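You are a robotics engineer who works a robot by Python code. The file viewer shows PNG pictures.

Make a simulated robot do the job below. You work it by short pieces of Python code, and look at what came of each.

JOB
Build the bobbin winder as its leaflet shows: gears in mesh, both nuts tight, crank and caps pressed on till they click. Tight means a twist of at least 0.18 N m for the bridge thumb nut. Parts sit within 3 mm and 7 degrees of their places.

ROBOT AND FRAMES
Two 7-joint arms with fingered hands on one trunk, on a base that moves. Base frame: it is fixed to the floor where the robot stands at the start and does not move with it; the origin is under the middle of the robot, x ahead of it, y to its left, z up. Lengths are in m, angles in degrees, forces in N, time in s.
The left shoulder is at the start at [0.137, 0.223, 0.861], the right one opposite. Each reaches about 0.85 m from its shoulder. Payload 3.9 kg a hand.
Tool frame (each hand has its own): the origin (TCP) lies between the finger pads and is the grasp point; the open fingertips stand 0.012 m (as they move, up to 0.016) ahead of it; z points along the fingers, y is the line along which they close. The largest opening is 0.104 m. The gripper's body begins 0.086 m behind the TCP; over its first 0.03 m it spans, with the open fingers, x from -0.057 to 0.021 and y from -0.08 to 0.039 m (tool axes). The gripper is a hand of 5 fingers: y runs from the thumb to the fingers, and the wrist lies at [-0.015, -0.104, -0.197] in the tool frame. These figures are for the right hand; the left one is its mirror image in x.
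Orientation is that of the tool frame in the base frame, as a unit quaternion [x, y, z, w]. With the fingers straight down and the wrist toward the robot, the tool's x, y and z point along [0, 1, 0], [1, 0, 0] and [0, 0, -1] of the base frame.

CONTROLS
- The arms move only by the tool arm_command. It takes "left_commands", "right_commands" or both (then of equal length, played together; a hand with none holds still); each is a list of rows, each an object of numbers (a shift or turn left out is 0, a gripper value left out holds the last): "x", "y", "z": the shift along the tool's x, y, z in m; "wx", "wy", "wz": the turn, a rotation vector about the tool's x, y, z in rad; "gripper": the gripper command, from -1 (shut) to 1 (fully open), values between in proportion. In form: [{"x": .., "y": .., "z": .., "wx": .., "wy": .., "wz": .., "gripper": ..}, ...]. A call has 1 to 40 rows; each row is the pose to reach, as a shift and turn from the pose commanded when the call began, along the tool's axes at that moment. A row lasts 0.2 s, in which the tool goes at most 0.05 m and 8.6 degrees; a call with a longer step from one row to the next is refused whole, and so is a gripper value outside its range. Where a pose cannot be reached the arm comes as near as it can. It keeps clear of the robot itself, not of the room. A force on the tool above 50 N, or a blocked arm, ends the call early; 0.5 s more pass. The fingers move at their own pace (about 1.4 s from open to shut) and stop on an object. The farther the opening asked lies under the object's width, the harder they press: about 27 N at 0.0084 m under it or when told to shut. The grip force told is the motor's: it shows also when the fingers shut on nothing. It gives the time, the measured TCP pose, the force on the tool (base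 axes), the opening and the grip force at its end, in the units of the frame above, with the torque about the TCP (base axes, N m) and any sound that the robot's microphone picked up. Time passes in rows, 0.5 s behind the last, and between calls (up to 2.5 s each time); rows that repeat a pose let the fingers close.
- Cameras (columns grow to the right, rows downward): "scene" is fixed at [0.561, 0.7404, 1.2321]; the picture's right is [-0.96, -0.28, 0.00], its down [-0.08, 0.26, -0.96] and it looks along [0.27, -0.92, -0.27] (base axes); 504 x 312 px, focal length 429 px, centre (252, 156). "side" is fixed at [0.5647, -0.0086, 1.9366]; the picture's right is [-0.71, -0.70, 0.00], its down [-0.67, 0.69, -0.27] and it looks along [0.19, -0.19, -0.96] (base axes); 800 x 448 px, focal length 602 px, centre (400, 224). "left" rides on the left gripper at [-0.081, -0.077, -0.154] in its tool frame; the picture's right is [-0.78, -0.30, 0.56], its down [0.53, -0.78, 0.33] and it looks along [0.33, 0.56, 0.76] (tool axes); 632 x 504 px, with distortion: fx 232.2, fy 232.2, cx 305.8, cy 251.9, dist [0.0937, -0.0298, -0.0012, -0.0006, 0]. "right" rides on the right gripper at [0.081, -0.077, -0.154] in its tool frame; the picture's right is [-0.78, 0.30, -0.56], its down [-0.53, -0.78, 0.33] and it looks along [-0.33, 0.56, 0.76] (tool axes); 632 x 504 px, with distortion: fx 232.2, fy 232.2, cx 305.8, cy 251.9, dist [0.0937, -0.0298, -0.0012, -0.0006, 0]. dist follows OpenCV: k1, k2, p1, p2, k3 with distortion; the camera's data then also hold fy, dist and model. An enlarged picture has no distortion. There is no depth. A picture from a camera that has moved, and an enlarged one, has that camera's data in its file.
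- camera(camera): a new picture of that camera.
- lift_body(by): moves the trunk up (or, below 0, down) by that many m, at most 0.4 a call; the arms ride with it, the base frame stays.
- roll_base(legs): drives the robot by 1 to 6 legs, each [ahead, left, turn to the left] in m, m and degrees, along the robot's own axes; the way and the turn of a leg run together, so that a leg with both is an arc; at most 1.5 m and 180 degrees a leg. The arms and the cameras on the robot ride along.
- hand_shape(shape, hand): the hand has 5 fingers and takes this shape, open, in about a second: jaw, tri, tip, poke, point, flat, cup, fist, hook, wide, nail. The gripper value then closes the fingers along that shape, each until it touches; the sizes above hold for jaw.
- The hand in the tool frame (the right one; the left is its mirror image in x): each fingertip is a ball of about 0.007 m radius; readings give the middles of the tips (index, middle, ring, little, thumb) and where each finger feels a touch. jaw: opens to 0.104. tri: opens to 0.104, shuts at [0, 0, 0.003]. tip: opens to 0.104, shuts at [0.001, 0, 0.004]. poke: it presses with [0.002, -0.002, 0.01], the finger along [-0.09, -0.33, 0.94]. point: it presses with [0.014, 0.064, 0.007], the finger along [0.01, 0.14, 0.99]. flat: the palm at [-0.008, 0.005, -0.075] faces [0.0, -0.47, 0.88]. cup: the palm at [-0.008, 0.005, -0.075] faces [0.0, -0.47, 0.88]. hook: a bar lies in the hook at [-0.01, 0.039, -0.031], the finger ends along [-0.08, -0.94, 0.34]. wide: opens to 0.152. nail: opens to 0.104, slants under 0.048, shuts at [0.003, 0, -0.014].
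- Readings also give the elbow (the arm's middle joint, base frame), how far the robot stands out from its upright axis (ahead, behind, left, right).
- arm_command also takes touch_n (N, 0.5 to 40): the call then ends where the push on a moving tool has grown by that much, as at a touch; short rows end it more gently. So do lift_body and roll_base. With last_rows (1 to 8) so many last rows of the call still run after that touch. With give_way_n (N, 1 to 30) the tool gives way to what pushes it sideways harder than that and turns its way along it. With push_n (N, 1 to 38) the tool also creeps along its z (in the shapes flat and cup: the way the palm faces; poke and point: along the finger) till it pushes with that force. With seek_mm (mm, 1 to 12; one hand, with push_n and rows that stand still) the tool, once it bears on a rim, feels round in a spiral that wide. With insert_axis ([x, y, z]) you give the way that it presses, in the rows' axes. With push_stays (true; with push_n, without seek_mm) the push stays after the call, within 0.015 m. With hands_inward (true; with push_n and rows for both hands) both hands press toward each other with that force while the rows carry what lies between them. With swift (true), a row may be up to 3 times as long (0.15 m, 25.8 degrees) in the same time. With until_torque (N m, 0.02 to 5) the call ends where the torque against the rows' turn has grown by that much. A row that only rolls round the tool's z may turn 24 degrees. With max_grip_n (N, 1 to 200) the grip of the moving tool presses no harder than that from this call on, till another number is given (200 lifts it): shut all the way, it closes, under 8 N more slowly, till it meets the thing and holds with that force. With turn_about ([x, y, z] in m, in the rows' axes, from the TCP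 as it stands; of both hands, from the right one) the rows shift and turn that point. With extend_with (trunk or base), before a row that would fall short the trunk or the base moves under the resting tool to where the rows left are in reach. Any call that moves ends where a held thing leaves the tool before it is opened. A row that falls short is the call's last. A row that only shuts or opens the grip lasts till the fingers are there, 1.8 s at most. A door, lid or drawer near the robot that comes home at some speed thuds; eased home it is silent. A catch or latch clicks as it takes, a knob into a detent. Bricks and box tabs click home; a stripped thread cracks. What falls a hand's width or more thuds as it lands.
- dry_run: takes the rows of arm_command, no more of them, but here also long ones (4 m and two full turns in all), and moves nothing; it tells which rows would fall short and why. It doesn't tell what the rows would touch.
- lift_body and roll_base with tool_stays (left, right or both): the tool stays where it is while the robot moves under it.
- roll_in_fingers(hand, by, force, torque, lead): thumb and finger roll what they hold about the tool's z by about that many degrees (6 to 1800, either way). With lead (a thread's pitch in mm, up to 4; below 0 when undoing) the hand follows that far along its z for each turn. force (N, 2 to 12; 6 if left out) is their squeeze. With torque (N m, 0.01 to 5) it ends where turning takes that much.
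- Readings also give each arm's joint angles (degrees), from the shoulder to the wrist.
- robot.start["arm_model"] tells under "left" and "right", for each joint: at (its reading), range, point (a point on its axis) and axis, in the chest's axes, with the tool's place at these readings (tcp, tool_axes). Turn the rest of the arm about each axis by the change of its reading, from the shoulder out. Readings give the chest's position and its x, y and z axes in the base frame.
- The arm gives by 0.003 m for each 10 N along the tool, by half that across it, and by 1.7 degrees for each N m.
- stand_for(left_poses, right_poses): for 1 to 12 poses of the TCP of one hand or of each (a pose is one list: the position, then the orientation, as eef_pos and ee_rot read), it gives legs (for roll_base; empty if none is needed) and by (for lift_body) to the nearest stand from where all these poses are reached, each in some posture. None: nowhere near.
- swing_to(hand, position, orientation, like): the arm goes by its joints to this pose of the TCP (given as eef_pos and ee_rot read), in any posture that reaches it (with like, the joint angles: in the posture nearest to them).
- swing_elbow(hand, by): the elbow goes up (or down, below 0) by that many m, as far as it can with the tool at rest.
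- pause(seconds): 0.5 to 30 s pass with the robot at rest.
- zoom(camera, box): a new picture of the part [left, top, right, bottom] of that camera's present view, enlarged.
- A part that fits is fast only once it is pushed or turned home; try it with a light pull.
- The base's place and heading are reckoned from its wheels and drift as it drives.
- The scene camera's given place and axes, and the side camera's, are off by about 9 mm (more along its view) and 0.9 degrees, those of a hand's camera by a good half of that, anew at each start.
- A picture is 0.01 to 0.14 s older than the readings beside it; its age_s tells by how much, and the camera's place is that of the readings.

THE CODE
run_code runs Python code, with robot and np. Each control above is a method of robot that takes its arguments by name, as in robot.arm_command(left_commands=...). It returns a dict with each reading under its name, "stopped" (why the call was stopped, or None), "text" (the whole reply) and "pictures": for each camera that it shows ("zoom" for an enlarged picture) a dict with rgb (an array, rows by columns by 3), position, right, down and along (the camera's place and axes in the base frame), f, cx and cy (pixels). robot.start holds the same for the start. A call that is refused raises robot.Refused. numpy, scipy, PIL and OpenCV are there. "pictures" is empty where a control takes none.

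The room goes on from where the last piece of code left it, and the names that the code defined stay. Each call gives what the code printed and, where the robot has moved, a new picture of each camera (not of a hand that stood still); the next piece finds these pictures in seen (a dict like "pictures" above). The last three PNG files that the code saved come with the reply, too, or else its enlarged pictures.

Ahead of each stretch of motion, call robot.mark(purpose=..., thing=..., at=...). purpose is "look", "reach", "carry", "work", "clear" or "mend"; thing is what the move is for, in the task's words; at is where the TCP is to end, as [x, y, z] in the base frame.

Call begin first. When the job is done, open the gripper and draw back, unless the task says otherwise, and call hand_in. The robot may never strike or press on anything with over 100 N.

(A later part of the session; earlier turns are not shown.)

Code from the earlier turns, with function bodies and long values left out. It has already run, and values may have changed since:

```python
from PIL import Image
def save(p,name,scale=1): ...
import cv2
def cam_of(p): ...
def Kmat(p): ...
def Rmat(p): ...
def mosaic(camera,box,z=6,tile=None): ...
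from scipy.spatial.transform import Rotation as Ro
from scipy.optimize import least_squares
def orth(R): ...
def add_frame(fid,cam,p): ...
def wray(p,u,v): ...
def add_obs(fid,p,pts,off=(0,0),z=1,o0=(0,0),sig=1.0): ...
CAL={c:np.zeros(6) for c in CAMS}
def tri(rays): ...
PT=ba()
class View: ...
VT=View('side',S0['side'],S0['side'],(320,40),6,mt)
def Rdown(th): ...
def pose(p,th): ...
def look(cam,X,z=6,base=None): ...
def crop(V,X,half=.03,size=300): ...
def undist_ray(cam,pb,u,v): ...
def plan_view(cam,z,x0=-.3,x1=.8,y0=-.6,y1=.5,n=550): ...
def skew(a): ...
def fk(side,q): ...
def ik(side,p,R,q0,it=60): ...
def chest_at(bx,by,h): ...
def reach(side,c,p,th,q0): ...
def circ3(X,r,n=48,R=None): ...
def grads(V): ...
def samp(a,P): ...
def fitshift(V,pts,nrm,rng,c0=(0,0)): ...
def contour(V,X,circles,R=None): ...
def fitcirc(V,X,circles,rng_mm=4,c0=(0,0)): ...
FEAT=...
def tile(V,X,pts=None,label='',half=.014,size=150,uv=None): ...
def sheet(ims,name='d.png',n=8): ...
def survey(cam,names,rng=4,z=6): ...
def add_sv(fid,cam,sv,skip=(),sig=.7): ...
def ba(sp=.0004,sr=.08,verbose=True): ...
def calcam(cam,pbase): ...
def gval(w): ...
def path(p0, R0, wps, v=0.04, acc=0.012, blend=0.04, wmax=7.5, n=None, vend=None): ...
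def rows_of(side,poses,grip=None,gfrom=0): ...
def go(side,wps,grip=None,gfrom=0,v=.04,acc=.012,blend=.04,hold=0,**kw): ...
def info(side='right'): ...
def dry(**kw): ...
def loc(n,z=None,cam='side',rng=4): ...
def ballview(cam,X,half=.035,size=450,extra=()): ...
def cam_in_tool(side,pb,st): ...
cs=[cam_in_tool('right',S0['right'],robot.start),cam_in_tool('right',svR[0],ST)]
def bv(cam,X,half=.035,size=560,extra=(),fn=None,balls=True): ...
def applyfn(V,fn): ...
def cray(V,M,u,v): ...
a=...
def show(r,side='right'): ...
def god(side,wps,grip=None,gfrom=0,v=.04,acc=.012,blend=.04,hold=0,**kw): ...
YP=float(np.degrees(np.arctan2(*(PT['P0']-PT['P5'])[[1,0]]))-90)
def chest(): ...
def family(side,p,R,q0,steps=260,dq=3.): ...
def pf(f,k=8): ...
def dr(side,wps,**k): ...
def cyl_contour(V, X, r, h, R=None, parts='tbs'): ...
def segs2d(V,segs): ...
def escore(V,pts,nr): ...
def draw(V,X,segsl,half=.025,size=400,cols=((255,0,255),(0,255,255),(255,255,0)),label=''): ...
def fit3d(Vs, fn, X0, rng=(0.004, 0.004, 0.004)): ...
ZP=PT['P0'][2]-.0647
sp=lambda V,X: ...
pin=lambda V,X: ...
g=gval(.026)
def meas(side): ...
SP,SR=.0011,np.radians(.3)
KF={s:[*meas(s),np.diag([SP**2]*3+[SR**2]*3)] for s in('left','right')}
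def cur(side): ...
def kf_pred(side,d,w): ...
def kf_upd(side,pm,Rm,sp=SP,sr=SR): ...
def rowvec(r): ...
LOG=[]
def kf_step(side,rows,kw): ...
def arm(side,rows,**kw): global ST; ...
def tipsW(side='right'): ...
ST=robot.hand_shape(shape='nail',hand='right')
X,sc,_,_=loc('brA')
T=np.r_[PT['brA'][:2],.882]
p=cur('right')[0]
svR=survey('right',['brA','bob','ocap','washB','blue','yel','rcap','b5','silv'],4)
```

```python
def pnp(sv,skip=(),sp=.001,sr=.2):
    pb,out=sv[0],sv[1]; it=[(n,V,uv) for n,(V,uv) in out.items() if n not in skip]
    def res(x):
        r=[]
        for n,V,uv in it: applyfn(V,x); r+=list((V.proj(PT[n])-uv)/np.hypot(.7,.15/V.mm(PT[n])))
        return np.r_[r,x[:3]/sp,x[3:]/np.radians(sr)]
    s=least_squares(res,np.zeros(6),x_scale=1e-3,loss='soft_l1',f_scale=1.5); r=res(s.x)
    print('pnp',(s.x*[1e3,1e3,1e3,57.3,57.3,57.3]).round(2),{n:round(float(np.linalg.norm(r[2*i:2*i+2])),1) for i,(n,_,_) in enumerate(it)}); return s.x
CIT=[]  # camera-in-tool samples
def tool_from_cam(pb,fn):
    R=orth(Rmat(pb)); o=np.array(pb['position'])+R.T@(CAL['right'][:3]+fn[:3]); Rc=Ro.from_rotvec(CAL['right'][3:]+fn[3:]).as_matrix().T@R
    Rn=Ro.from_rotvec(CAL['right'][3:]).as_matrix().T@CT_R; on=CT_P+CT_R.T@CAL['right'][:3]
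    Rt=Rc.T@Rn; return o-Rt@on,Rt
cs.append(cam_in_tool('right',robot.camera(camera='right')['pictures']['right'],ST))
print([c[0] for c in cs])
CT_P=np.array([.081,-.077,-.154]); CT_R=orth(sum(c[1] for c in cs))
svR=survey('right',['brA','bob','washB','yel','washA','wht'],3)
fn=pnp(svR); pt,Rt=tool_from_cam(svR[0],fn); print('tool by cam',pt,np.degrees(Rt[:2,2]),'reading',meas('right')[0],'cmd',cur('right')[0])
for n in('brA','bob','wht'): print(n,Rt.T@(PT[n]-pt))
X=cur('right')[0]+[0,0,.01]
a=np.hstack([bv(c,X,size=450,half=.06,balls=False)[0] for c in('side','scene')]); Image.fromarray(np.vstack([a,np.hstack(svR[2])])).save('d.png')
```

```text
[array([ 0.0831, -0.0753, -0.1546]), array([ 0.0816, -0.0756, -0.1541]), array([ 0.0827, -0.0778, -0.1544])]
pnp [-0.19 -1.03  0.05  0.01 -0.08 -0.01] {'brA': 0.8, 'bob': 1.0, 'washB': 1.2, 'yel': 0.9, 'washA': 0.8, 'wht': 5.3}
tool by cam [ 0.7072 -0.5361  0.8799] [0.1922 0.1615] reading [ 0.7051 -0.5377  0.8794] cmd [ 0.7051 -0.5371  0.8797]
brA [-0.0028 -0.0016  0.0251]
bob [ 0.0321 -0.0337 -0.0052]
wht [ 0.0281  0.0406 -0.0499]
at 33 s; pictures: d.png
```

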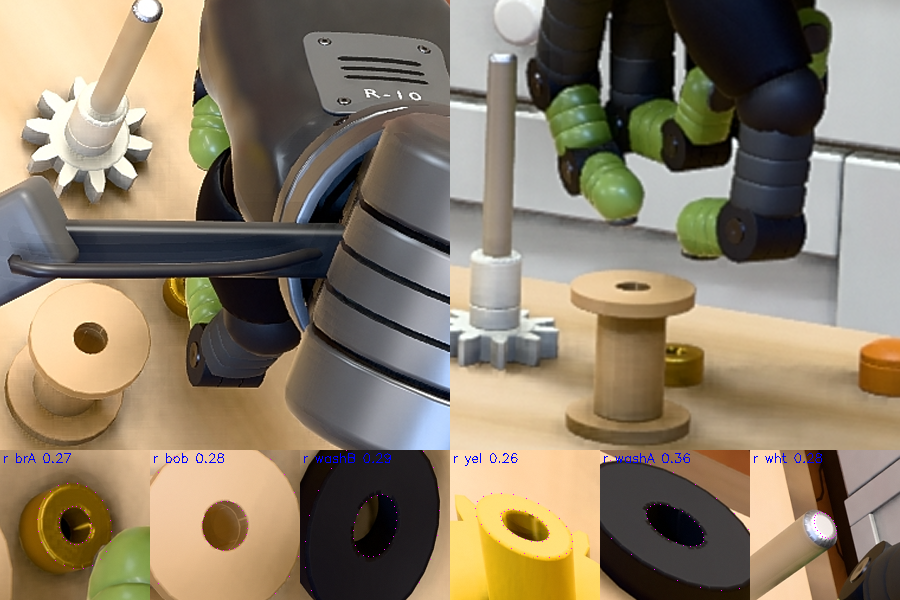

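```python
add_sv('right6','right',svR,skip=['wht'])
robot.mark(purpose='reach',thing='brass spacer',at=[0.702,-0.538,.845])
zs=[.004,.009,.014,.019,.024,.028,.031]+list(np.arange(.032,.0425,.001))
rows=[dict(x=-.0042*min(1,(i+1)/2),y=-.0012*min(1,(i+1)/2),z=float(z)) for i,z in enumerate(zs)]
arm('right',rows,touch_n=2.5); info()
X=PT['brA']
Image.fromarray(np.hstack([bv(c,X,size=400,half=.03,balls=False)[0] for c in('right','scene')])).save('d.png')
```

```text
t=37.4 right p=[ 0.7013 -0.5388  0.8403] yaw=-49.9 tilt=[0.09 0.17] F=[-0.4, 0.2, 2.5] T=[-0.01, -0.02, 0.02] w=0.0262 g=0.1
   | right_touch: [[0.0063, 0.0158, -0.0074], -, -, -, -]
   | stopped in row 18 (right hand): the force on the tool changed by as much as was asked; the commanded pose now lies on the row's line, as far along as the tool got
   innov [ 0.2 -0.2  0. ] [ 0.02 -0.13  0.05]
tips [[0.0017, 0.0203, -0.0132], [-0.0086, -0.0037, -0.0465], [-0.0244, -0.007, -0.0561], [-0.0371, -0.0079, -0.0616], [0.0022, -0.0206, -0.0149]] 
q [30.6, 90.9, -57.2, 86.6, 50.2, -47.1, 81.4] elbow [0.3534, -0.4751, 1.1835] chest [0.2014, 0.0564, 1.1883]
at 37 s; pictures: scene, right, side, d.png
```

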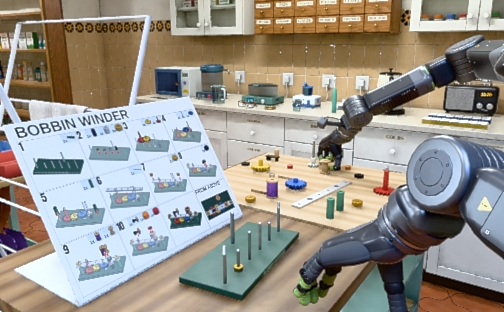

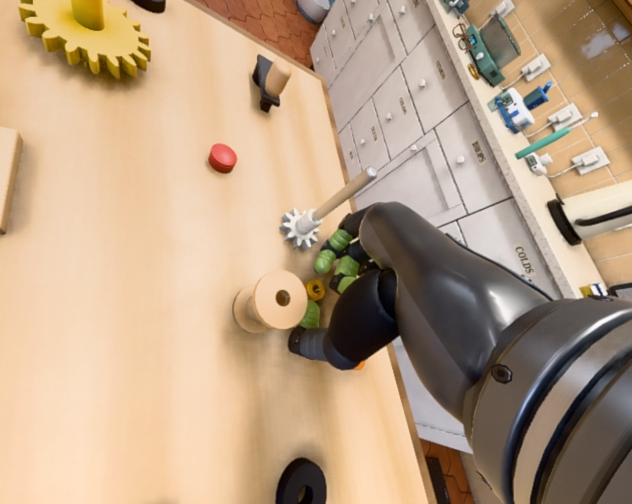

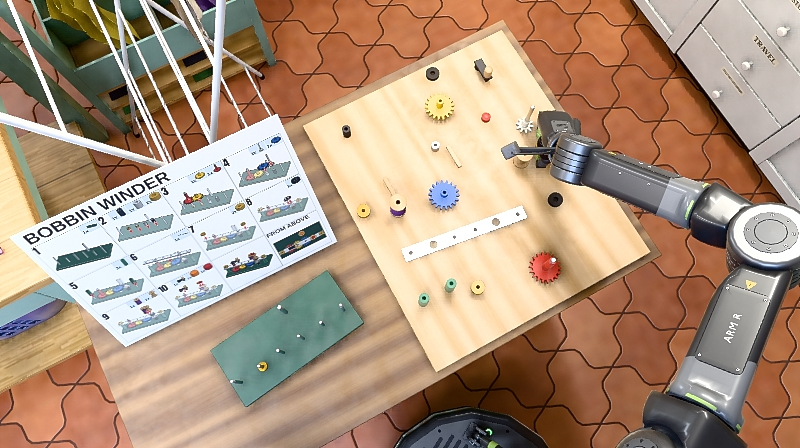

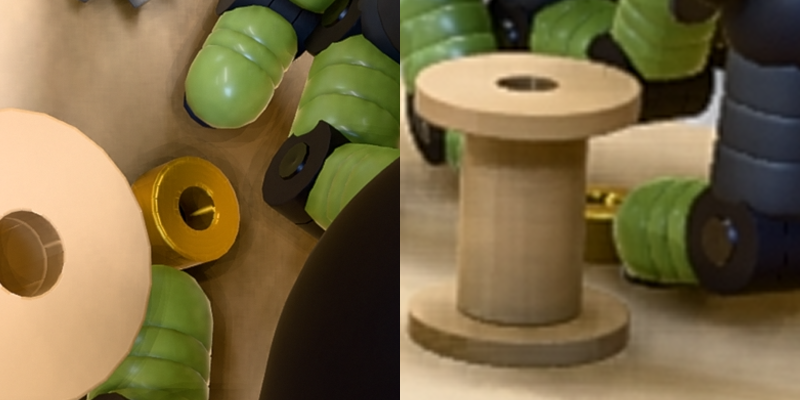

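```python
robot.mark(purpose='reach',thing='brass spacer',at=[0.7013,-0.5388,.840])
arm('right',[dict(gripper=-1)]*3,max_grip_n=5,push_n=3); info()
robot.mark(purpose='carry',thing='brass spacer',at=[float(PT['P2'][0]),float(PT['P2'][1]),.88])
arm('right',[dict(z=-z) for z in (.004,.012,.02,.028,.038,.05,.06)]); info()
X=cur('right')[0]+[0,0,.012]
Image.fromarray(np.hstack([bv(c,X,size=400,half=.025,balls=False)[0] for c in('right','scene')])).save('d.png')
```

```text
t=39.5 right p=[ 0.7012 -0.5389  0.841 ] yaw=-49.9 tilt=[0.1  0.15] F=[-0.9, 1.0, 2.8] T=[-0.04, -0.02, 0.01] w=0.0112 g=5.3
   | right_mean force: [-0.46, -0.36, 3.54]
   | right_touch: [[0.0025, 0.0101, -0.0097], -, -, -, [0.0013, -0.0098, -0.0141]]
   innov [-0.3 -0.4  0.7] [-0.13 -0.02 -0.11]
tips [[0.0035, 0.0127, -0.0137], [-0.009, -0.0029, -0.0554], [-0.025, -0.0059, -0.0626], [-0.0367, -0.0055, -0.0693], [0.0032, -0.0141, -0.0151]] 
q [30.5, 91.0, -57.3, 86.6, 50.1, -47.0, 81.5] elbow [0.3534, -0.4751, 1.1835] chest [0.201, 0.0565, 1.1883]
t=41.3 right p=[ 0.701  -0.5391  0.9014] yaw=-49.9 tilt=[0.1  0.14] F=[-0.2, 0.0, 0.3] T=[0.01, -0.02, -0.03] w=0.0118 g=2.7
   | right_touch: [[0.0015, 0.0075, -0.0128], -, -, -, [0.0005, -0.0088, -0.0146]]
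   innov [-0.7 -0.1  0.8] [-0.11 -0.01  0.16]
tips [[0.0024, 0.0119, -0.0139], [-0.0091, -0.003, -0.0544], [-0.0249, -0.006, -0.0619], [-0.035, -0.0069, -0.0661], [0.0022, -0.0151, -0.0148]] 
q [33.1, 96.5, -53.4, 90.9, 56.6, -52.1, 76.0] elbow [0.3425, -0.4774, 1.2118] chest [0.2013, 0.0562, 1.1883]
at 41 s; pictures: scene, right, side, d.png
```

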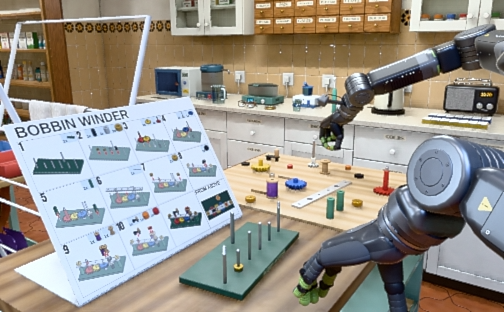

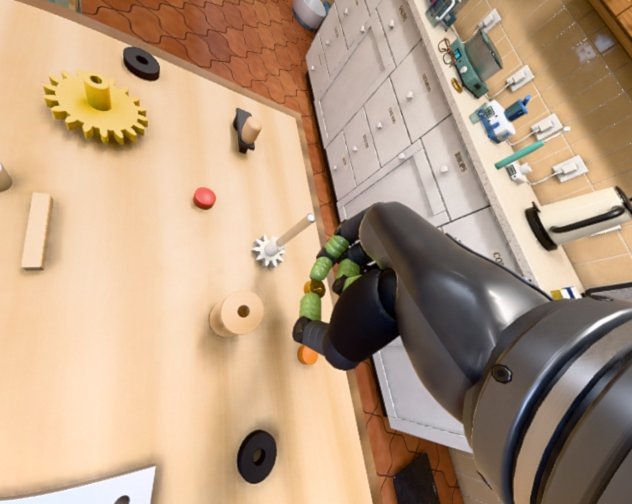

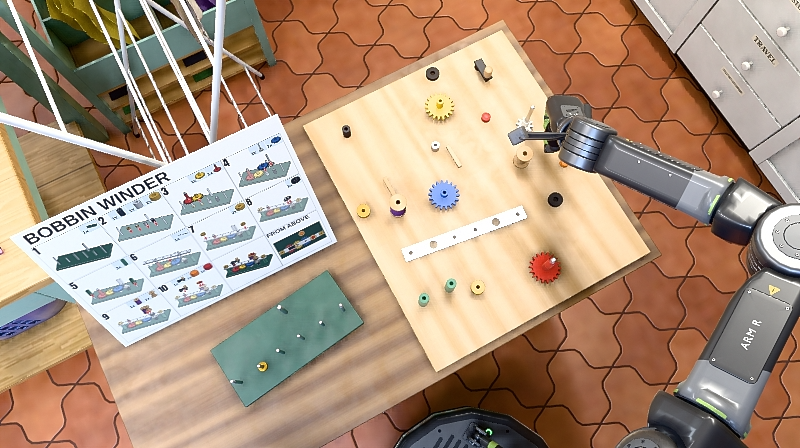

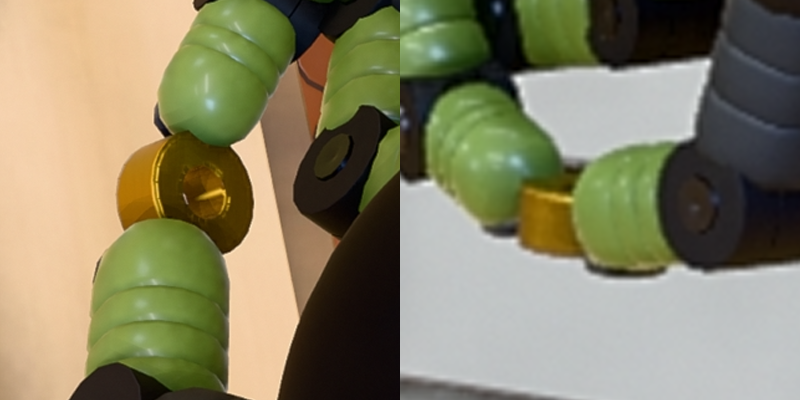

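```python
def pinmodel(n,zlo=None,r=None):
    X=PT[n]; r=(.004 if n in('P6','W','Rs') else .003) if r is None else r; zlo=ZP if zlo is None else zlo
    return lambda V,Y:[Y+np.array([0,0,0])+circ3(np.zeros(3),r-.001,16)]+cyl_contour(V,Y-[0,0,.0015],r,X[2]-zlo-.002,parts='s')
def shift2d(V,segs,rng_mm,X):
    pts,nr=segs2d(V,segs); return fitshift(V,pts,nr,rng_mm/V.mm(X))
def nudge(V,s):
    V.c=V.c+s
def fixviews(Vs,n,zlo=None,rng=2.5,r=None):
    for V in Vs:
        if V.cam in('scene','side'): continue
        s,sc=shift2d(V,pinmodel(n,zlo,r)(V,PT[n]),rng,PT[n]); nudge(V,s); print(V.cam,'pin shift mm',(s*V.mm(PT[n])).round(2),round(float(sc),2))
ZP=PT['P0'][2]-.0647
p=cur('right')[0]; off=np.array([.001,-.0006,0]); T=PT['P2']+[0,0,.0063-.0067]-Rdown(YP)@off
god('right',[(p+[0,0,.05],None),(p+[.01,.12,.06],Rdown(-35)),([T[0],T[1],.96],Rdown(YP)),(T,None)],v=.04); info()
Vs=[look(c,PT['P2']) for c in('scene','left','right')]; fixviews(Vs,'P2',.88)
spm=lambda V,X:cyl_contour(V,X,.008,.008,parts='tbs')+([circ3(X,.0035,16)] if V.cam=='right' else [])
X0=cur('right')[0]+Rdown(YP)@np.array([.001,-.0006,-.0147])
X,sc=fit3d(Vs,spm,X0); print(X,sc,'rel pin',(X-PT['P2'])*1000)
Image.fromarray(np.hstack([draw(V,PT['P2']+[0,0,.003],[spm(V,X),pinmodel('P2',.88)(V,PT['P2'])],half=.022) for V in Vs])).save('d.png')
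```

```text
t=46.9 right p=[0.7696 0.0801 0.9059] yaw=-9.9 tilt=[-0.   -0.05] F=[0.3, -0.2, 0.2] T=[0.02, 0.02, 0.01] w=0.0101 g=3.6
   | right_touch: [[0.0009, 0.0072, -0.0121], -, -, -, [0.0004, -0.0097, -0.0124]]
   innov [ 2.6 -1.7 -1.3] [-0.16  0.01 -0.04]
tips [[0.0042, 0.0106, -0.0128], [-0.0091, -0.003, -0.0544], [-0.0249, -0.006, -0.0619], [-0.035, -0.0069, -0.0661], [0.0022, -0.0151, -0.0148]] 
q [60.5, 19.6, -63.3, 94.6, 23.5, -98.8, 76.0] elbow [0.5659, -0.1958, 1.0314] chest [0.2029, 0.0587, 1.1885]
left pin shift mm [1.51 1.06] 0.22
right pin shift mm [ 0.27 -0.24] 0.2
[0.7717 0.0787 0.9185] 0.1918271114869472 rel pin [ 3.7039 -2.7649 11.4556]
at 47 s; pictures: scene, right, side, d.png
```

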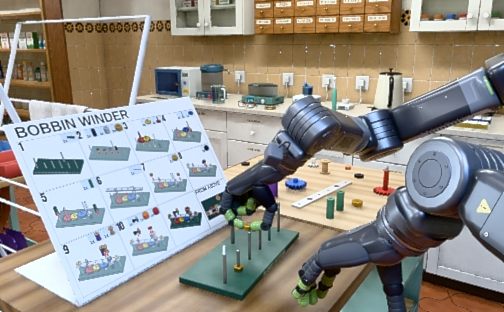

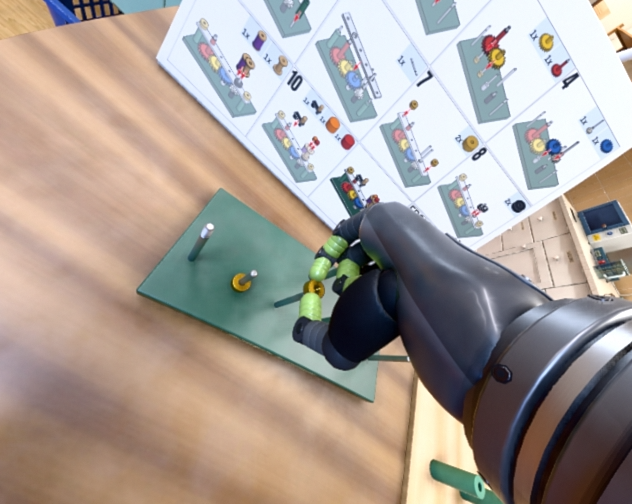

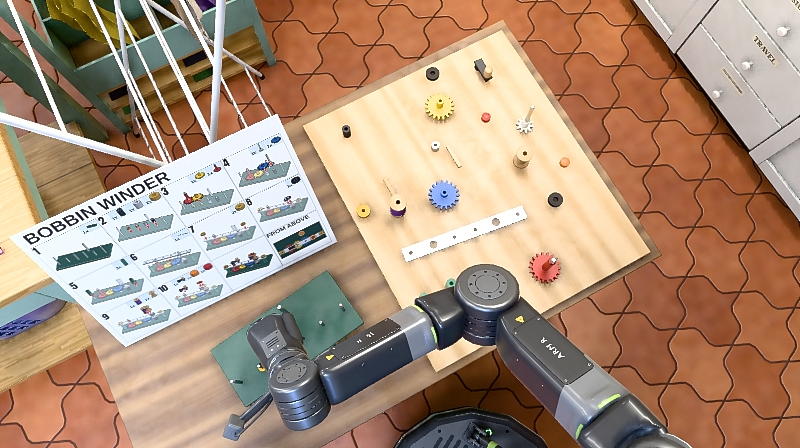

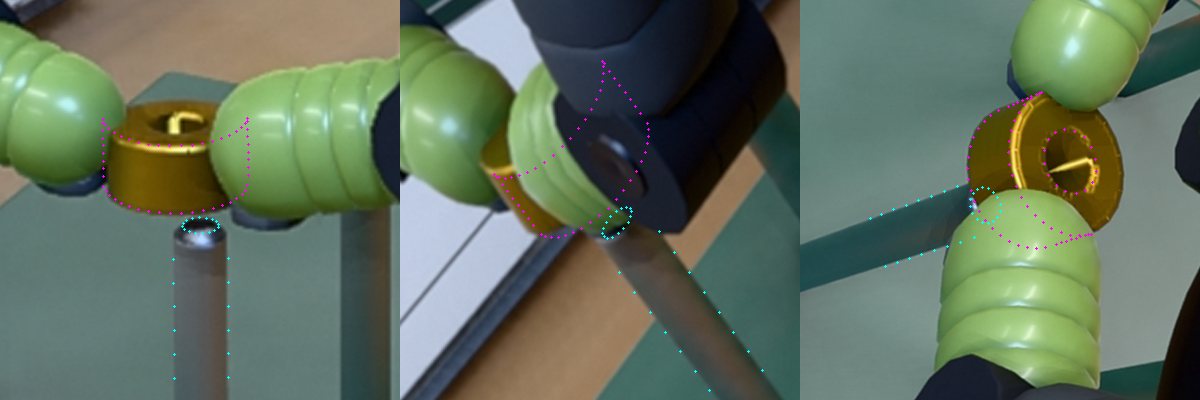

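```python
def pnp_edges(cam,items,sp=.0012,sr=.2,rng=3):
    # items: (name, X, model fn) ; fits each in its own zoom, then solves the camera correction with direction-aware weights
    pb=robot.camera(camera=cam)['pictures'][cam]; data=[]
    for n,X,fn in items:
        V=look(cam,X,6,pb); pts,nr=segs2d(V,fn(V,X)); s,sc=fitshift(V,pts,nr,rng/V.mm(X))
        gx,gy=grads(V); P=pts+s; g=np.linalg.norm(samp(gx,P)*nr[:,0:1]+samp(gy,P)*nr[:,1:2],axis=-1); w=np.clip(g/.03,0,1)
        W=(nr*w[:,None]).T@nr/8; data.append((n,X,V,V.proj(X)+s,np.linalg.cholesky(W+1e-4*np.eye(2)).T,fn))
    def res(x):
        r=[]
        for n,X,V,uv,L,_ in data: applyfn(V,x); r+=list(L@(V.proj(X)-uv)/np.hypot(.7,.15/V.mm(X)))
        return np.r_[r,x[:3]/sp,x[3:]/np.radians(sr)]
    s=least_squares(res,np.zeros(6),x_scale=1e-3,loss='cauchy',f_scale=2); r=res(s.x)
    print(cam,'pnp',(s.x*[1e3,1e3,1e3,57.3,57.3,57.3]).round(2),{d[0]:round(float(np.linalg.norm(r[2*i:2*i+2])),1) for i,d in enumerate(data)})
    return pb,s.x
ZLO={f'P{i}':ZP for i in range(7)}; ZLO['P1']=ZP+.008
def pinitems(ns): return [(n,PT[n],pinmodel(n,ZLO[n]+.003)) for n in ns]
def views(X,rp,lp=None,z=6):
    Vs=[look('scene',X)]
    for cam,it in(('right',rp),('left',lp)):
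        if it is None: continue
        pb,fn=pnp_edges(cam,pinitems(it) if isinstance(it[0],str) else it); V=look(cam,X,z,pb); applyfn(V,fn); V.fn=fn; Vs.append(V)
    return Vs
Vs=views(PT['P2'],['P0','P1','P2'],['P0','P1','P2','P3','P4'])
for sub in(Vs,Vs[:2]):
    X,sc=fit3d(sub,spm,PT['P2']+[.003,-.002,.0115]); print(sc,'rel pin',(X-PT['P2'])*1000)
print('tool by cam',tool_from_cam(Vs[1].pb,Vs[1].fn)[0],'cmd',cur('right')[0])
Image.fromarray(np.hstack([draw(V,PT['P2']+[0,0,.003],[spm(V,X),pinmodel('P2',.88)(V,PT['P2'])],half=.018,size=330) for V in Vs])).save('d.png')
```

```text
Traceback (most recent call last):
  File "code37", line 24, in <module>
    Vs=views(PT['P2'],['P0','P1','P2'],['P0','P1','P2','P3','P4'])
  File "code37", line 22, in views
    pb,fn=pnp_edges(cam,pinitems(it) if isinstance(it[0],str) else it); V=look(cam,X,z,pb); applyfn(V,fn); V.fn=fn; Vs.append(V)
          ~~~~~~~~~^^^^^^^^^^^^^^^^^^^^^^^^^^^^^^^^^^^^^^^^^^^^^^^^^^^
  File "code37", line 8, in pnp_edges
    W=(nr*w[:,None]).T@nr/8; data.append((n,X,V,V.proj(X)+s,np.linalg.cholesky(W+1e-4*np.eye(2)).T,fn))
       ~~^~~~~~~~~~
ValueError: operands could not be broadcast together with shapes (32,2) (32,1,32)
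at 47 s; pictures: 306_zoom.png, 308_zoom.png
```

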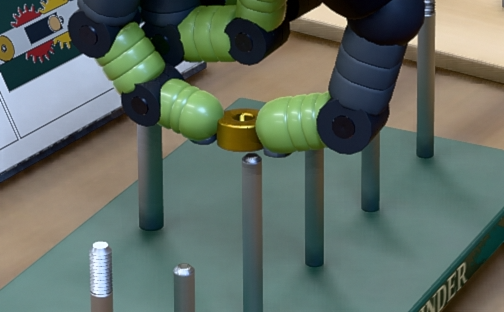

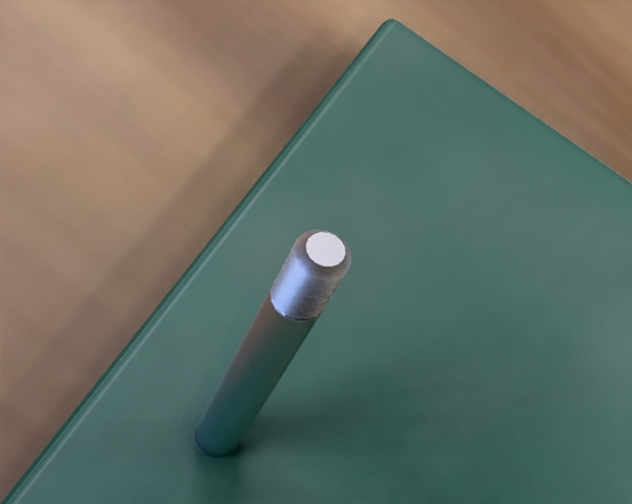

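```python
def samp(a,P):
    if P.ndim==2: return samp(a,P[None])[0]
    return cv2.remap(a,P[...,0].astype(np.float32),P[...,1].astype(np.float32),cv2.INTER_LINEAR,borderValue=0)
def blank(): Image.fromarray(np.zeros((8,8,3),np.uint8)).save('d.png')
blank()
Vs=views(PT['P2'],['P0','P1','P2'],['P0','P1','P2','P3','P4'])
for sub in(Vs,Vs[:2]):
    X,sc=fit3d(sub,spm,PT['P2']+[.003,-.002,.0115]); print(sc,'rel pin',(X-PT['P2'])*1000)
print('tool by cam',tool_from_cam(Vs[1].pb,Vs[1].fn)[0],'cmd',cur('right')[0])
Image.fromarray(np.hstack([draw(V,PT['P2']+[0,0,.003],[spm(V,X),pinmodel('P2',.88)(V,PT['P2'])],half=.018,size=330) for V in Vs])).save('d.png')
```

```text
right pnp [-0.94  0.27 -0.98  0.03 -0.08 -0.22] {'P0': 0.4, 'P1': 0.7, 'P2': 4.0}
left pnp [-0.32 -0.89  1.65  0.01  0.   -0.14] {'P0': 0.6, 'P1': 0.8, 'P2': 7.1, 'P3': 0.7, 'P4': 0.3}
0.2035295944840587 rel pin [ 3.   -1.5  12.15]
0.2218295612595585 rel pin [ 3.   -1.65 12.  ]
tool by cam [0.7716 0.0803 0.9059] cmd [0.7696 0.0801 0.9059]
at 47 s; pictures: d.png
```

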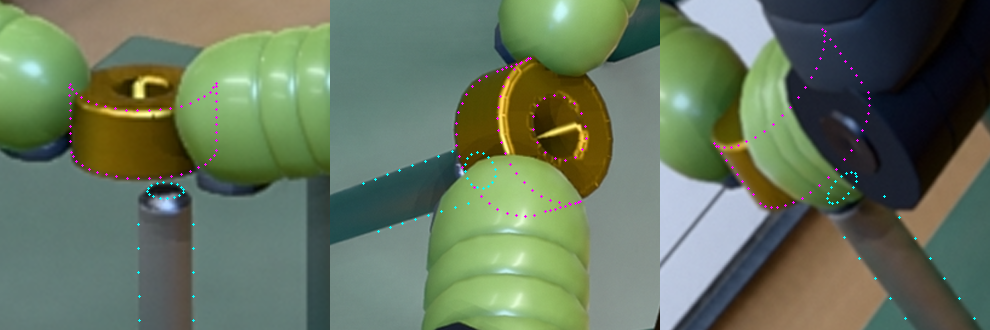

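```python
def insert(dxy,gap,depth,touch=2.,slow=.0015,fast=.005,entry=.004,dyaw=0,**kw):
    p,R=cur('right'); q=p+np.r_[dxy,0]; R2=Ro.from_euler('z',dyaw,degrees=True).as_matrix()@R; ps=[]
    z=0; pre=max(0,gap-.0025)
    ps+=[(p+(q-p)*.6-[0,0,pre*.3],R2),(q-[0,0,pre*.7],R2),(q-[0,0,pre],R2)]; z=pre
    while z<gap+depth-1e-6:
        z=min(gap+depth,z+(slow if z<gap+entry else fast)); ps.append((q-[0,0,z],R2))
    return arm('right',rows_of('right',ps),touch_n=touch,**kw)
robot.mark(purpose='carry',thing='brass spacer',at=[float(PT['P2'][0]),float(PT['P2'][1]),.88])
insert([-.0031,.0018],.004,.024)
X=PT['P2']-[0,0,.012]
Image.fromarray(np.hstack([bv(c,X,size=330,half=.03,balls=False)[0] for c in('scene','right')])).save('d.png')
```

```text
t=49.6 right p=[0.7665 0.0816 0.8923] yaw=-9.9 tilt=[-0.   -0.06] F=[3.1, -0.1, -0.5] T=[0.0, 0.03, 0.01] w=0.0101 g=3.0
   | right_touch: [[0.0009, 0.0065, -0.0098], -, -, -, [0.0007, -0.0076, -0.0129]]
   | stopped in row 11 (right hand): the force on the tool changed by as much as was asked; the commanded pose now lies on the row's line, as far along as the tool got
   innov [ 0.1 -1.6 -0.1] [-0.11  0.01  0.05]
at 50 s; pictures: scene, right, side, d.png
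```

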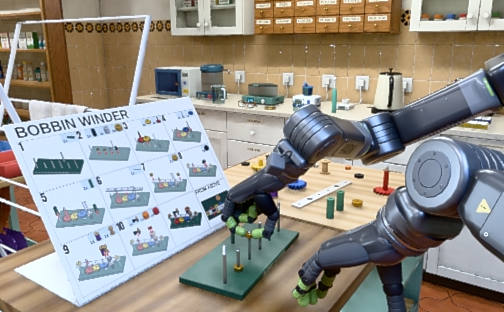

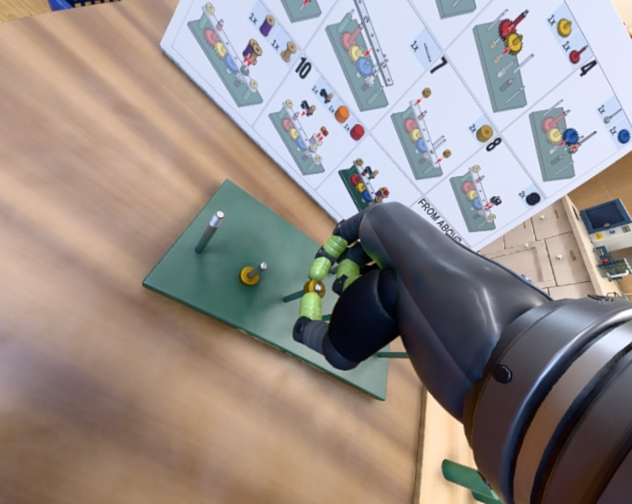

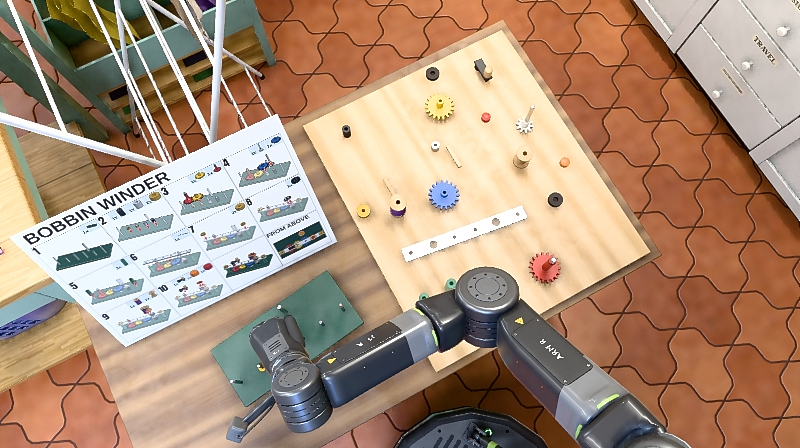

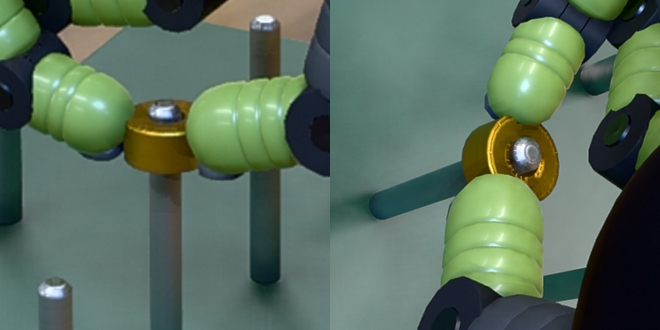

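```python
def release(thing,w,up=.06,wait=2):
    p=cur('right')[0]; robot.mark(purpose='clear',thing=thing,at=[float(p[0]),float(p[1]),float(p[2]+up)]); g=gval(w)
    zs=[z for z in (.005,.017,.035,.06,.085,.11) if z<up-.004]+[up]
    return arm('right',[dict(gripper=g)]*wait+[dict(z=-z,gripper=g) for z in zs])
def shape(s):
    global ST
    ST=robot.hand_shape(shape=s,hand='right'); print('shape',ST['right_shape'],ST['stopped'])
release('brass spacer',.028,.07)
im1=bv('scene',PT['P2']-[0,0,.03],size=330,half=.045,balls=False)[0]
print('stick1',VT.onz(767,635,.854),VT.onz(840,755,.854),'stick2',VT.onz(388,826,.854))
X,sc,_,_=loc('silv'); print(X,sc,PT['silv'])
T=np.r_[PT['silv'][:2],.890]
robot.mark(purpose='reach',thing='silver spacer',at=[float(T[0]),float(T[1]),.864])
shape('tri')
p=cur('right')[0]
god('right',[(p+[.01,-.06,.005],None),([T[0],T[1],.96],Rdown(-12)),(T,None)],grip=.032,v=.045); info()
svR=survey('right',['silv','blue','spool','blk','nutA','b2','b3'],4)
fn=pnp(svR); pt,Rt=tool_from_cam(svR[0],fn); print('tool by cam',pt,np.degrees(Rt[:2,2]),'cmd',cur('right')[0],'part in tool',Rt.T@(PT['silv']-pt))
a=np.hstack([im1]+[bv(c,PT['silv']+[0,0,.01],size=330,half=.04,balls=False)[0] for c in('right','scene')]); b=np.hstack(svR[2]); Image.fromarray(np.vstack([a,cv2.resize(b,(990,141))])).save('d.png')
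```

```text
t=52.2 right p=[0.7667 0.0816 0.9622] yaw=-9.9 tilt=[-0.01 -0.06] F=[0.0, -0.4, 0.7] T=[-0.02, -0.03, -0.01] w=0.0285 g=0.2
   innov [ 0.6 -0.4 -0.3] [-0.1   0.01  0.06]
stick1 [ 0.8315 -0.4102  0.854 ] [ 0.7862 -0.3963  0.854 ] stick2 [ 0.8727 -0.2771  0.854 ]
[ 0.8477 -0.3915  0.8636] 0.3204368669002861 [ 0.8476 -0.3915  0.8636]
shape tri None
t=57.4 right p=[ 0.8477 -0.3912  0.8888] yaw=-12.0 tilt=[0.02 0.06] F=[-0.3, 1.1, -0.3] T=[0.0, -0.01, -0.01] w=0.0327 g=0.0
   innov [ 0.2  1.9 -2.6] [ 0.04 -0.41  0.14]
tips [[0.0085, 0.0229, 0.0037], [-0.0081, 0.023, 0.0036], [-0.0246, -0.0073, -0.0552], [-0.0376, -0.0086, -0.062], [-0.0004, -0.0239, 0.0028]] 
q [45.3, 66.7, -42.4, 75.3, 55.7, -55.4, 29.2] elbow [0.4419, -0.4253, 1.0939] chest [0.2025, 0.0557, 1.1891]
pnp [ 2.81 -3.05 -1.37 -0.31 -0.15 -0.97] {'silv': 18.9, 'blue': 18.3, 'spool': 2.0, 'blk': 0.5, 'nutA': 3.1, 'b2': 11.5, 'b3': 3.1}
tool by cam [ 0.8509 -0.3899  0.8915] [-0.3939 -0.4538] cmd [ 0.8477 -0.3912  0.8888] part in tool [-0.002  -0.0028  0.0279]
at 57 s; pictures: scene, right, side, d.png
```

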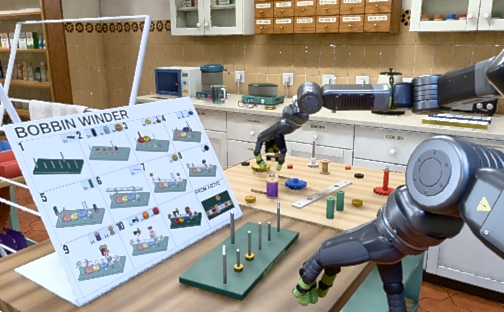

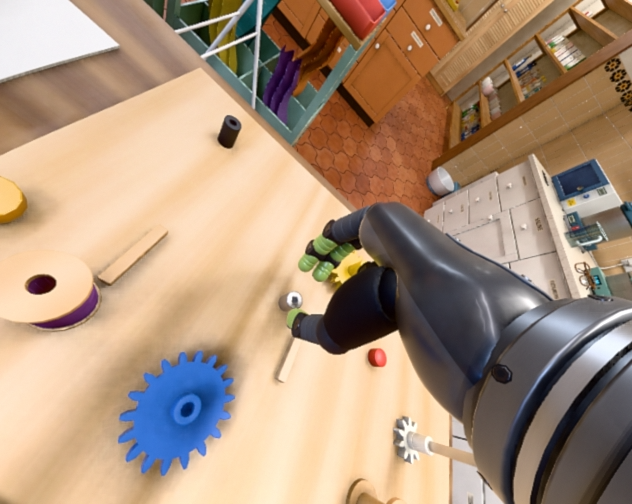

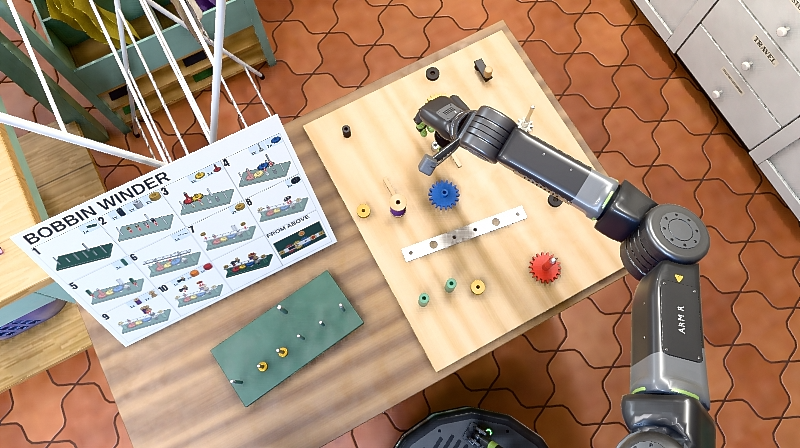

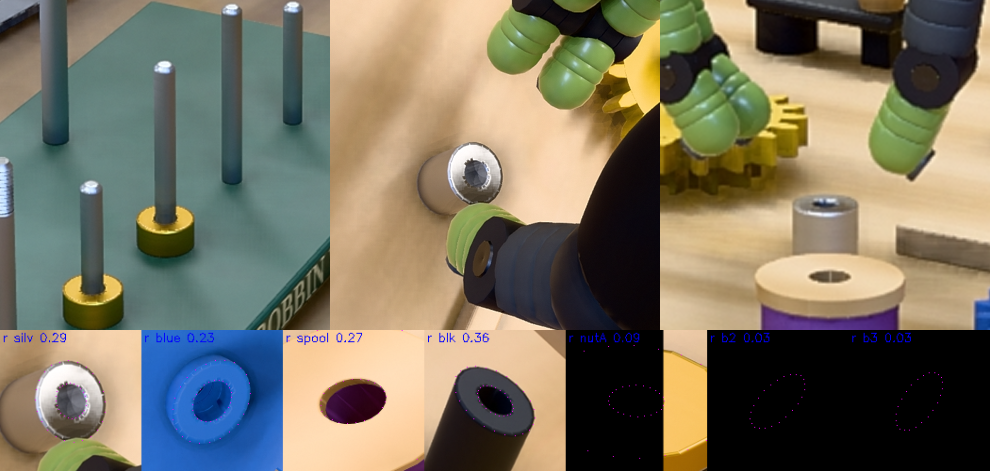

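```python
def inview(cam,pb,X,m=12):
    R,t,D,o=calcam(cam,pb); q=D.T@R@(np.asarray(X,float)-o)
    if q[2]<=0 or np.linalg.norm(q[:2])/q[2]>1.6: return False
    uv=cv2.projectPoints(q.reshape(1,3),np.zeros(3),np.zeros(3),Kmat(pb),np.array(pb.get('dist',[0]*5),float))[0].ravel(); H,W=pb['rgb'].shape[:2]
    return m<uv[0]<W-m and m<uv[1]<H-m
def survey(cam,names,rng=4,z=6,minsc=.2):
    pb=robot.camera(camera=cam)['pictures'][cam]; out={}; ims=[]
    for n in names:
        if not inview(cam,pb,PT[n]): continue
        V=look(cam,PT[n],z,pb); uv,pts,sc=fitcirc(V,PT[n],FEAT[n],rng)
        if sc<minsc: continue
        out[n]=(V,uv); ims.append(tile(V,PT[n],pts[::2],f'{cam[0]} {n} {sc:.2f}',uv=uv))
    return pb,out,ims
NF=[7]
def locate(part,names,rng=4,add=True):
    sv=survey('right',names,rng); fn=pnp(sv); pt,Rt=tool_from_cam(sv[0],fn); d=Rt.T@(PT[part]-pt)
    print('tool by cam',pt,np.degrees(Rt[:2,2]).round(2),'minus cmd mm',((pt-cur('right')[0])*1000).round(1),'| part in tool',d)
    SVS.append(sv); return d,pt,Rt,sv
SVS=[]
d,pt,Rt,sv=locate('silv',['silv','blue','spool','blk','wht']); sheet(sv[2])
```

```text
pnp [ 0.24  0.53  0.45  0.28 -0.12  0.15] {'silv': 2.5, 'blue': 0.4, 'spool': 1.9, 'blk': 1.8}
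tool by cam [ 0.8501 -0.3889  0.8876] [0.59 0.13] minus cmd mm [ 2.5  2.3 -1.2] | part in tool [-0.0032 -0.0022  0.024 ]
at 57 s; pictures: d.png
```

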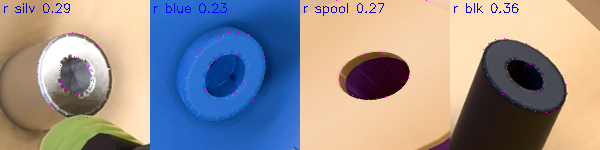

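```python
G0=np.array([-.001,.0005])
def descend(d,ztop,gx=(0,0),touch=4):
    # move so that the part's top centre (now at d in the tool) comes to lie at (G0+gx, ztop)
    s=d-np.r_[G0+np.array(gx),ztop]; n=max(3,int(np.ceil(s[2]/.007))+1); rows=[]
    for i in range(1,n+1):
        t=i/n; e=t*t*(3-2*t); k=min(1,i/2); rows.append(dict(x=float(s[0]*k),y=float(s[1]*k),z=float(s[2]*e)))
    return rows
def pick(d,ztop,grip,gx=(0,0),nclose=2,**kw):
    rows=descend(d,ztop,gx); rows+=[dict(rows[-1])]+[dict(rows[-1],gripper=-1)]*nclose
    arm('right',rows,max_grip_n=grip,**kw); print('tips',ST['right_fingertips'])
robot.mark(purpose='reach',thing='silver spacer',at=[float(PT['silv'][0]),float(PT['silv'][1]),.863])
pick(d,-.0005,6,nclose=3)
X=PT['silv']
Image.fromarray(np.hstack([bv(c,X,size=330,half=.025,balls=False)[0] for c in('right','scene')])).save('d.png')
```

```text
t=60.7 right p=[ 0.8449 -0.3928  0.8645] yaw=-12.0 tilt=[0.07 0.05] F=[-0.2, -0.4, 0.7] T=[0.0, 0.0, 0.01] w=0.0078 g=4.3
   | right_mean force: [-0.04, -0.04, 0.26]
   | right_touch: [[0.0055, 0.0068, 0.0037], [-0.0049, 0.0049, 0.004], -, -, [0.0004, -0.0073, 0.0032]]
   innov [ 1.5 -0.4  0.3] [-0.02 -0.39  0.12]
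tips [[0.0095, 0.0118, 0.0042], [-0.0089, 0.0094, 0.0038], [-0.0253, -0.0071, -0.0603], [-0.0362, -0.0076, -0.065], [0.0013, -0.0129, 0.0036]]
at 61 s; pictures: scene, right, side, d.png
```

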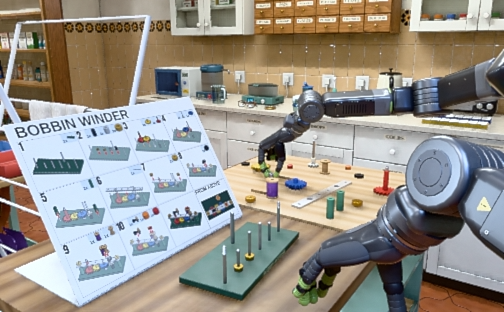

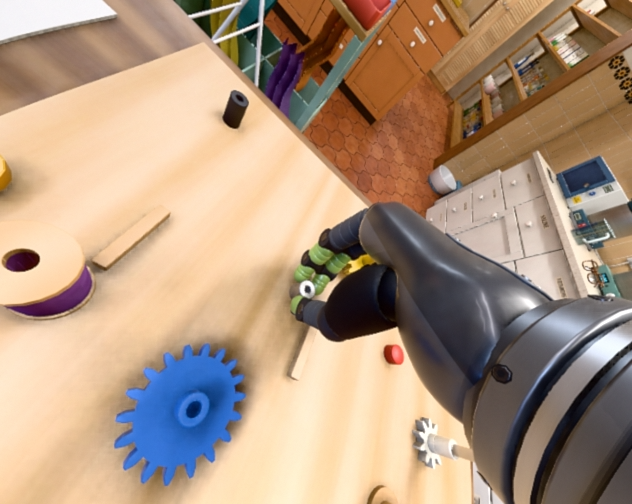

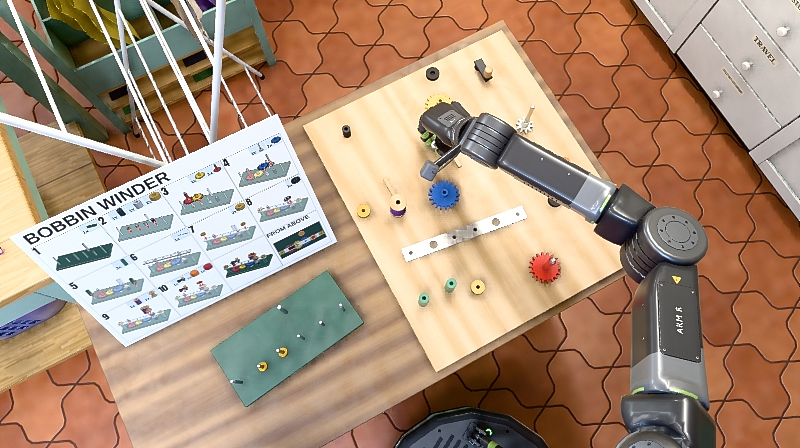

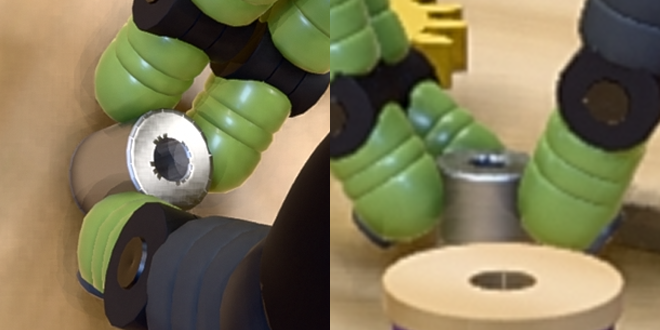

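```python
from scipy.optimize import minimize
def Rt_(a): return Ro.from_rotvec([-a[1],a[0],0]).as_matrix()   # axis leans by a[0] toward +x, a[1] toward +y
def cylmodel(cyls,rings=()):
    # cyls: (r, z_bottom, z_top, parts); rings: (r,z,cams); origin = bottom centre
    def f(V,B,a=(0,0)):
        R=Rt_(a); S=[]
        for r,z0,z1,parts in cyls: S+=cyl_contour(V,B+R[:,2]*z1,r,z1-z0,R,parts)
        for r,z,cams in rings:
            if V.cam in cams: S.append(circ3(B+R[:,2]*z,r,24,R))
        return S
    return f
def fit5(Vs,model,B0,rng=(.004,.004,.004),tilt=True):
    B,sc=fit3d(Vs,model,B0,rng); a=np.zeros(2)
    if tilt:
        def cost(x): return -sum(escore(V,*segs2d(V,model(V,B+x[:3]*1e-3,x[3:]*.02))) for V in Vs)/len(Vs)+2e-4*(x[3:]**2).sum()
        rs=[minimize(cost,x0,method='Nelder-Mead',options=dict(initial_simplex=x0+np.vstack([np.zeros(5),np.eye(5)*.7]),maxfev=300,xatol=.03,fatol=1e-5)) for x0 in [np.zeros(5)]+[np.array([0,0,0,u,v]) for u,v in((1.5,0),(-1.5,0),(0,1.5),(0,-1.5))]]
        s=min(rs,key=lambda s:s.fun); B=B+s.x[:3]*1e-3; a=s.x[3:]*.02; sc=-s.fun
    return B,a,sc
def measure(pin,model,B0,rp,lp=None,half=.024,size=380,zc=.006,pm=None,rng=(.004,.004,.004),tilt=True,use=None):
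    X=PT[pin]+[0,0,zc]; Vs=views(X,rp,lp); B,a,sc=fit5([V for V in Vs if use is None or V.cam in use],model,B0,rng,tilt)
    print('bottom rel pin mm',((B-PT[pin])*1000).round(2),'lean deg',np.degrees(a).round(1),'score',round(float(sc),3))
    if rp is not None:
        pt,Rt=tool_from_cam(Vs[1].pb,Vs[1].fn); print('tool by cam - cmd',((pt-cur('right')[0])*1000).round(1),'bottom in tool',Rt.T@(B-pt))
    pm=pinmodel(pin,PT[pin][2]-.025) if pm is None else pm
    Image.fromarray(np.hstack([draw(V,X,[model(V,B,a),pm(V,PT[pin])],half=half,size=size) for V in Vs])).save('d.png')
    return B-PT[pin],a,Vs
BIAS=np.array([.0015,0,0])
def carry(thing,pin,zb,gap=.007,yaw=None,zc=.965,off=(0,0),via=(),lift=.04,v=.04):
    yaw=YP if yaw is None else yaw; p=cur('right')[0]
    T=PT[pin]+[0,0,gap+zb]-Rdown(yaw)@np.r_[off,0]-BIAS; zc=max(zc,T[2]+.015)
    robot.mark(purpose='carry',thing=thing,at=[float(v_) for v_ in T])
    u=(T-p)[:2]; u=u/np.linalg.norm(u)
    god('right',[(p+[0,0,lift],None)]+(list(via) if len(via) else [(np.r_[p[:2]+u*.04,zc],None)])+[([T[0],T[1],zc],Rdown(yaw)),(T,None)],v=v,blend=.03)
    print('q',ST['right_joint angles'],'elbow',ST['right_elbow'])
    return T+Rdown(yaw)@np.r_[off,0]+BIAS-[0,0,zb]
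ZLO['P2']=ZP+.008
B0=carry('silver spacer','P3',.0163)
msilv=cylmodel([(.008,0,.0165,'tbs')],[(.008,.0165,('right',)),(.0035,.0165,('right','scene'))])
e,a,Vs=measure('P3',msilv,B0,['P0','P1','P2','P3'],['P0','P1','P2','P3','P4'])
```

```text
t=65.4 right p=[0.7598 0.0399 0.9304] yaw=-9.8 tilt=[0. 0.] F=[0.0, 0.7, -0.8] T=[-0.01, 0.01, -0.03] w=0.0091 g=5.9
   | right_touch: [[0.0051, 0.0066, 0.0034], [-0.0048, 0.005, 0.0041], -, -, [-0.0006, -0.0073, 0.0029]]
   innov [ 1.9 -1.9  0.2] [-0.09 -0.07  0.05]
q [59.9, 26.0, -59.6, 102.9, 26.2, -102.3, 74.2] elbow [0.5605, -0.236, 1.036]
right pnp [ 0.15 -0.21 -2.19  0.07 -0.03 -0.3 ] {'P0': 0.6, 'P1': 3.6, 'P2': 0.8, 'P3': 1.0}
left pnp [-0.01 -0.03  0.68 -0.01  0.03 -0.09] {'P0': 0.7, 'P1': 0.6, 'P2': 0.9, 'P3': 0.3, 'P4': 0.7}
bottom rel pin mm [ 3.25 -1.15  6.84] lean deg [ 0.1 -3.9] score 0.258
tool by cam - cmd [ 1.9 -0.7  2.2] bottom in tool [0.0002 0.0025 0.0187]
at 65 s; pictures: scene, right, side, d.png
```

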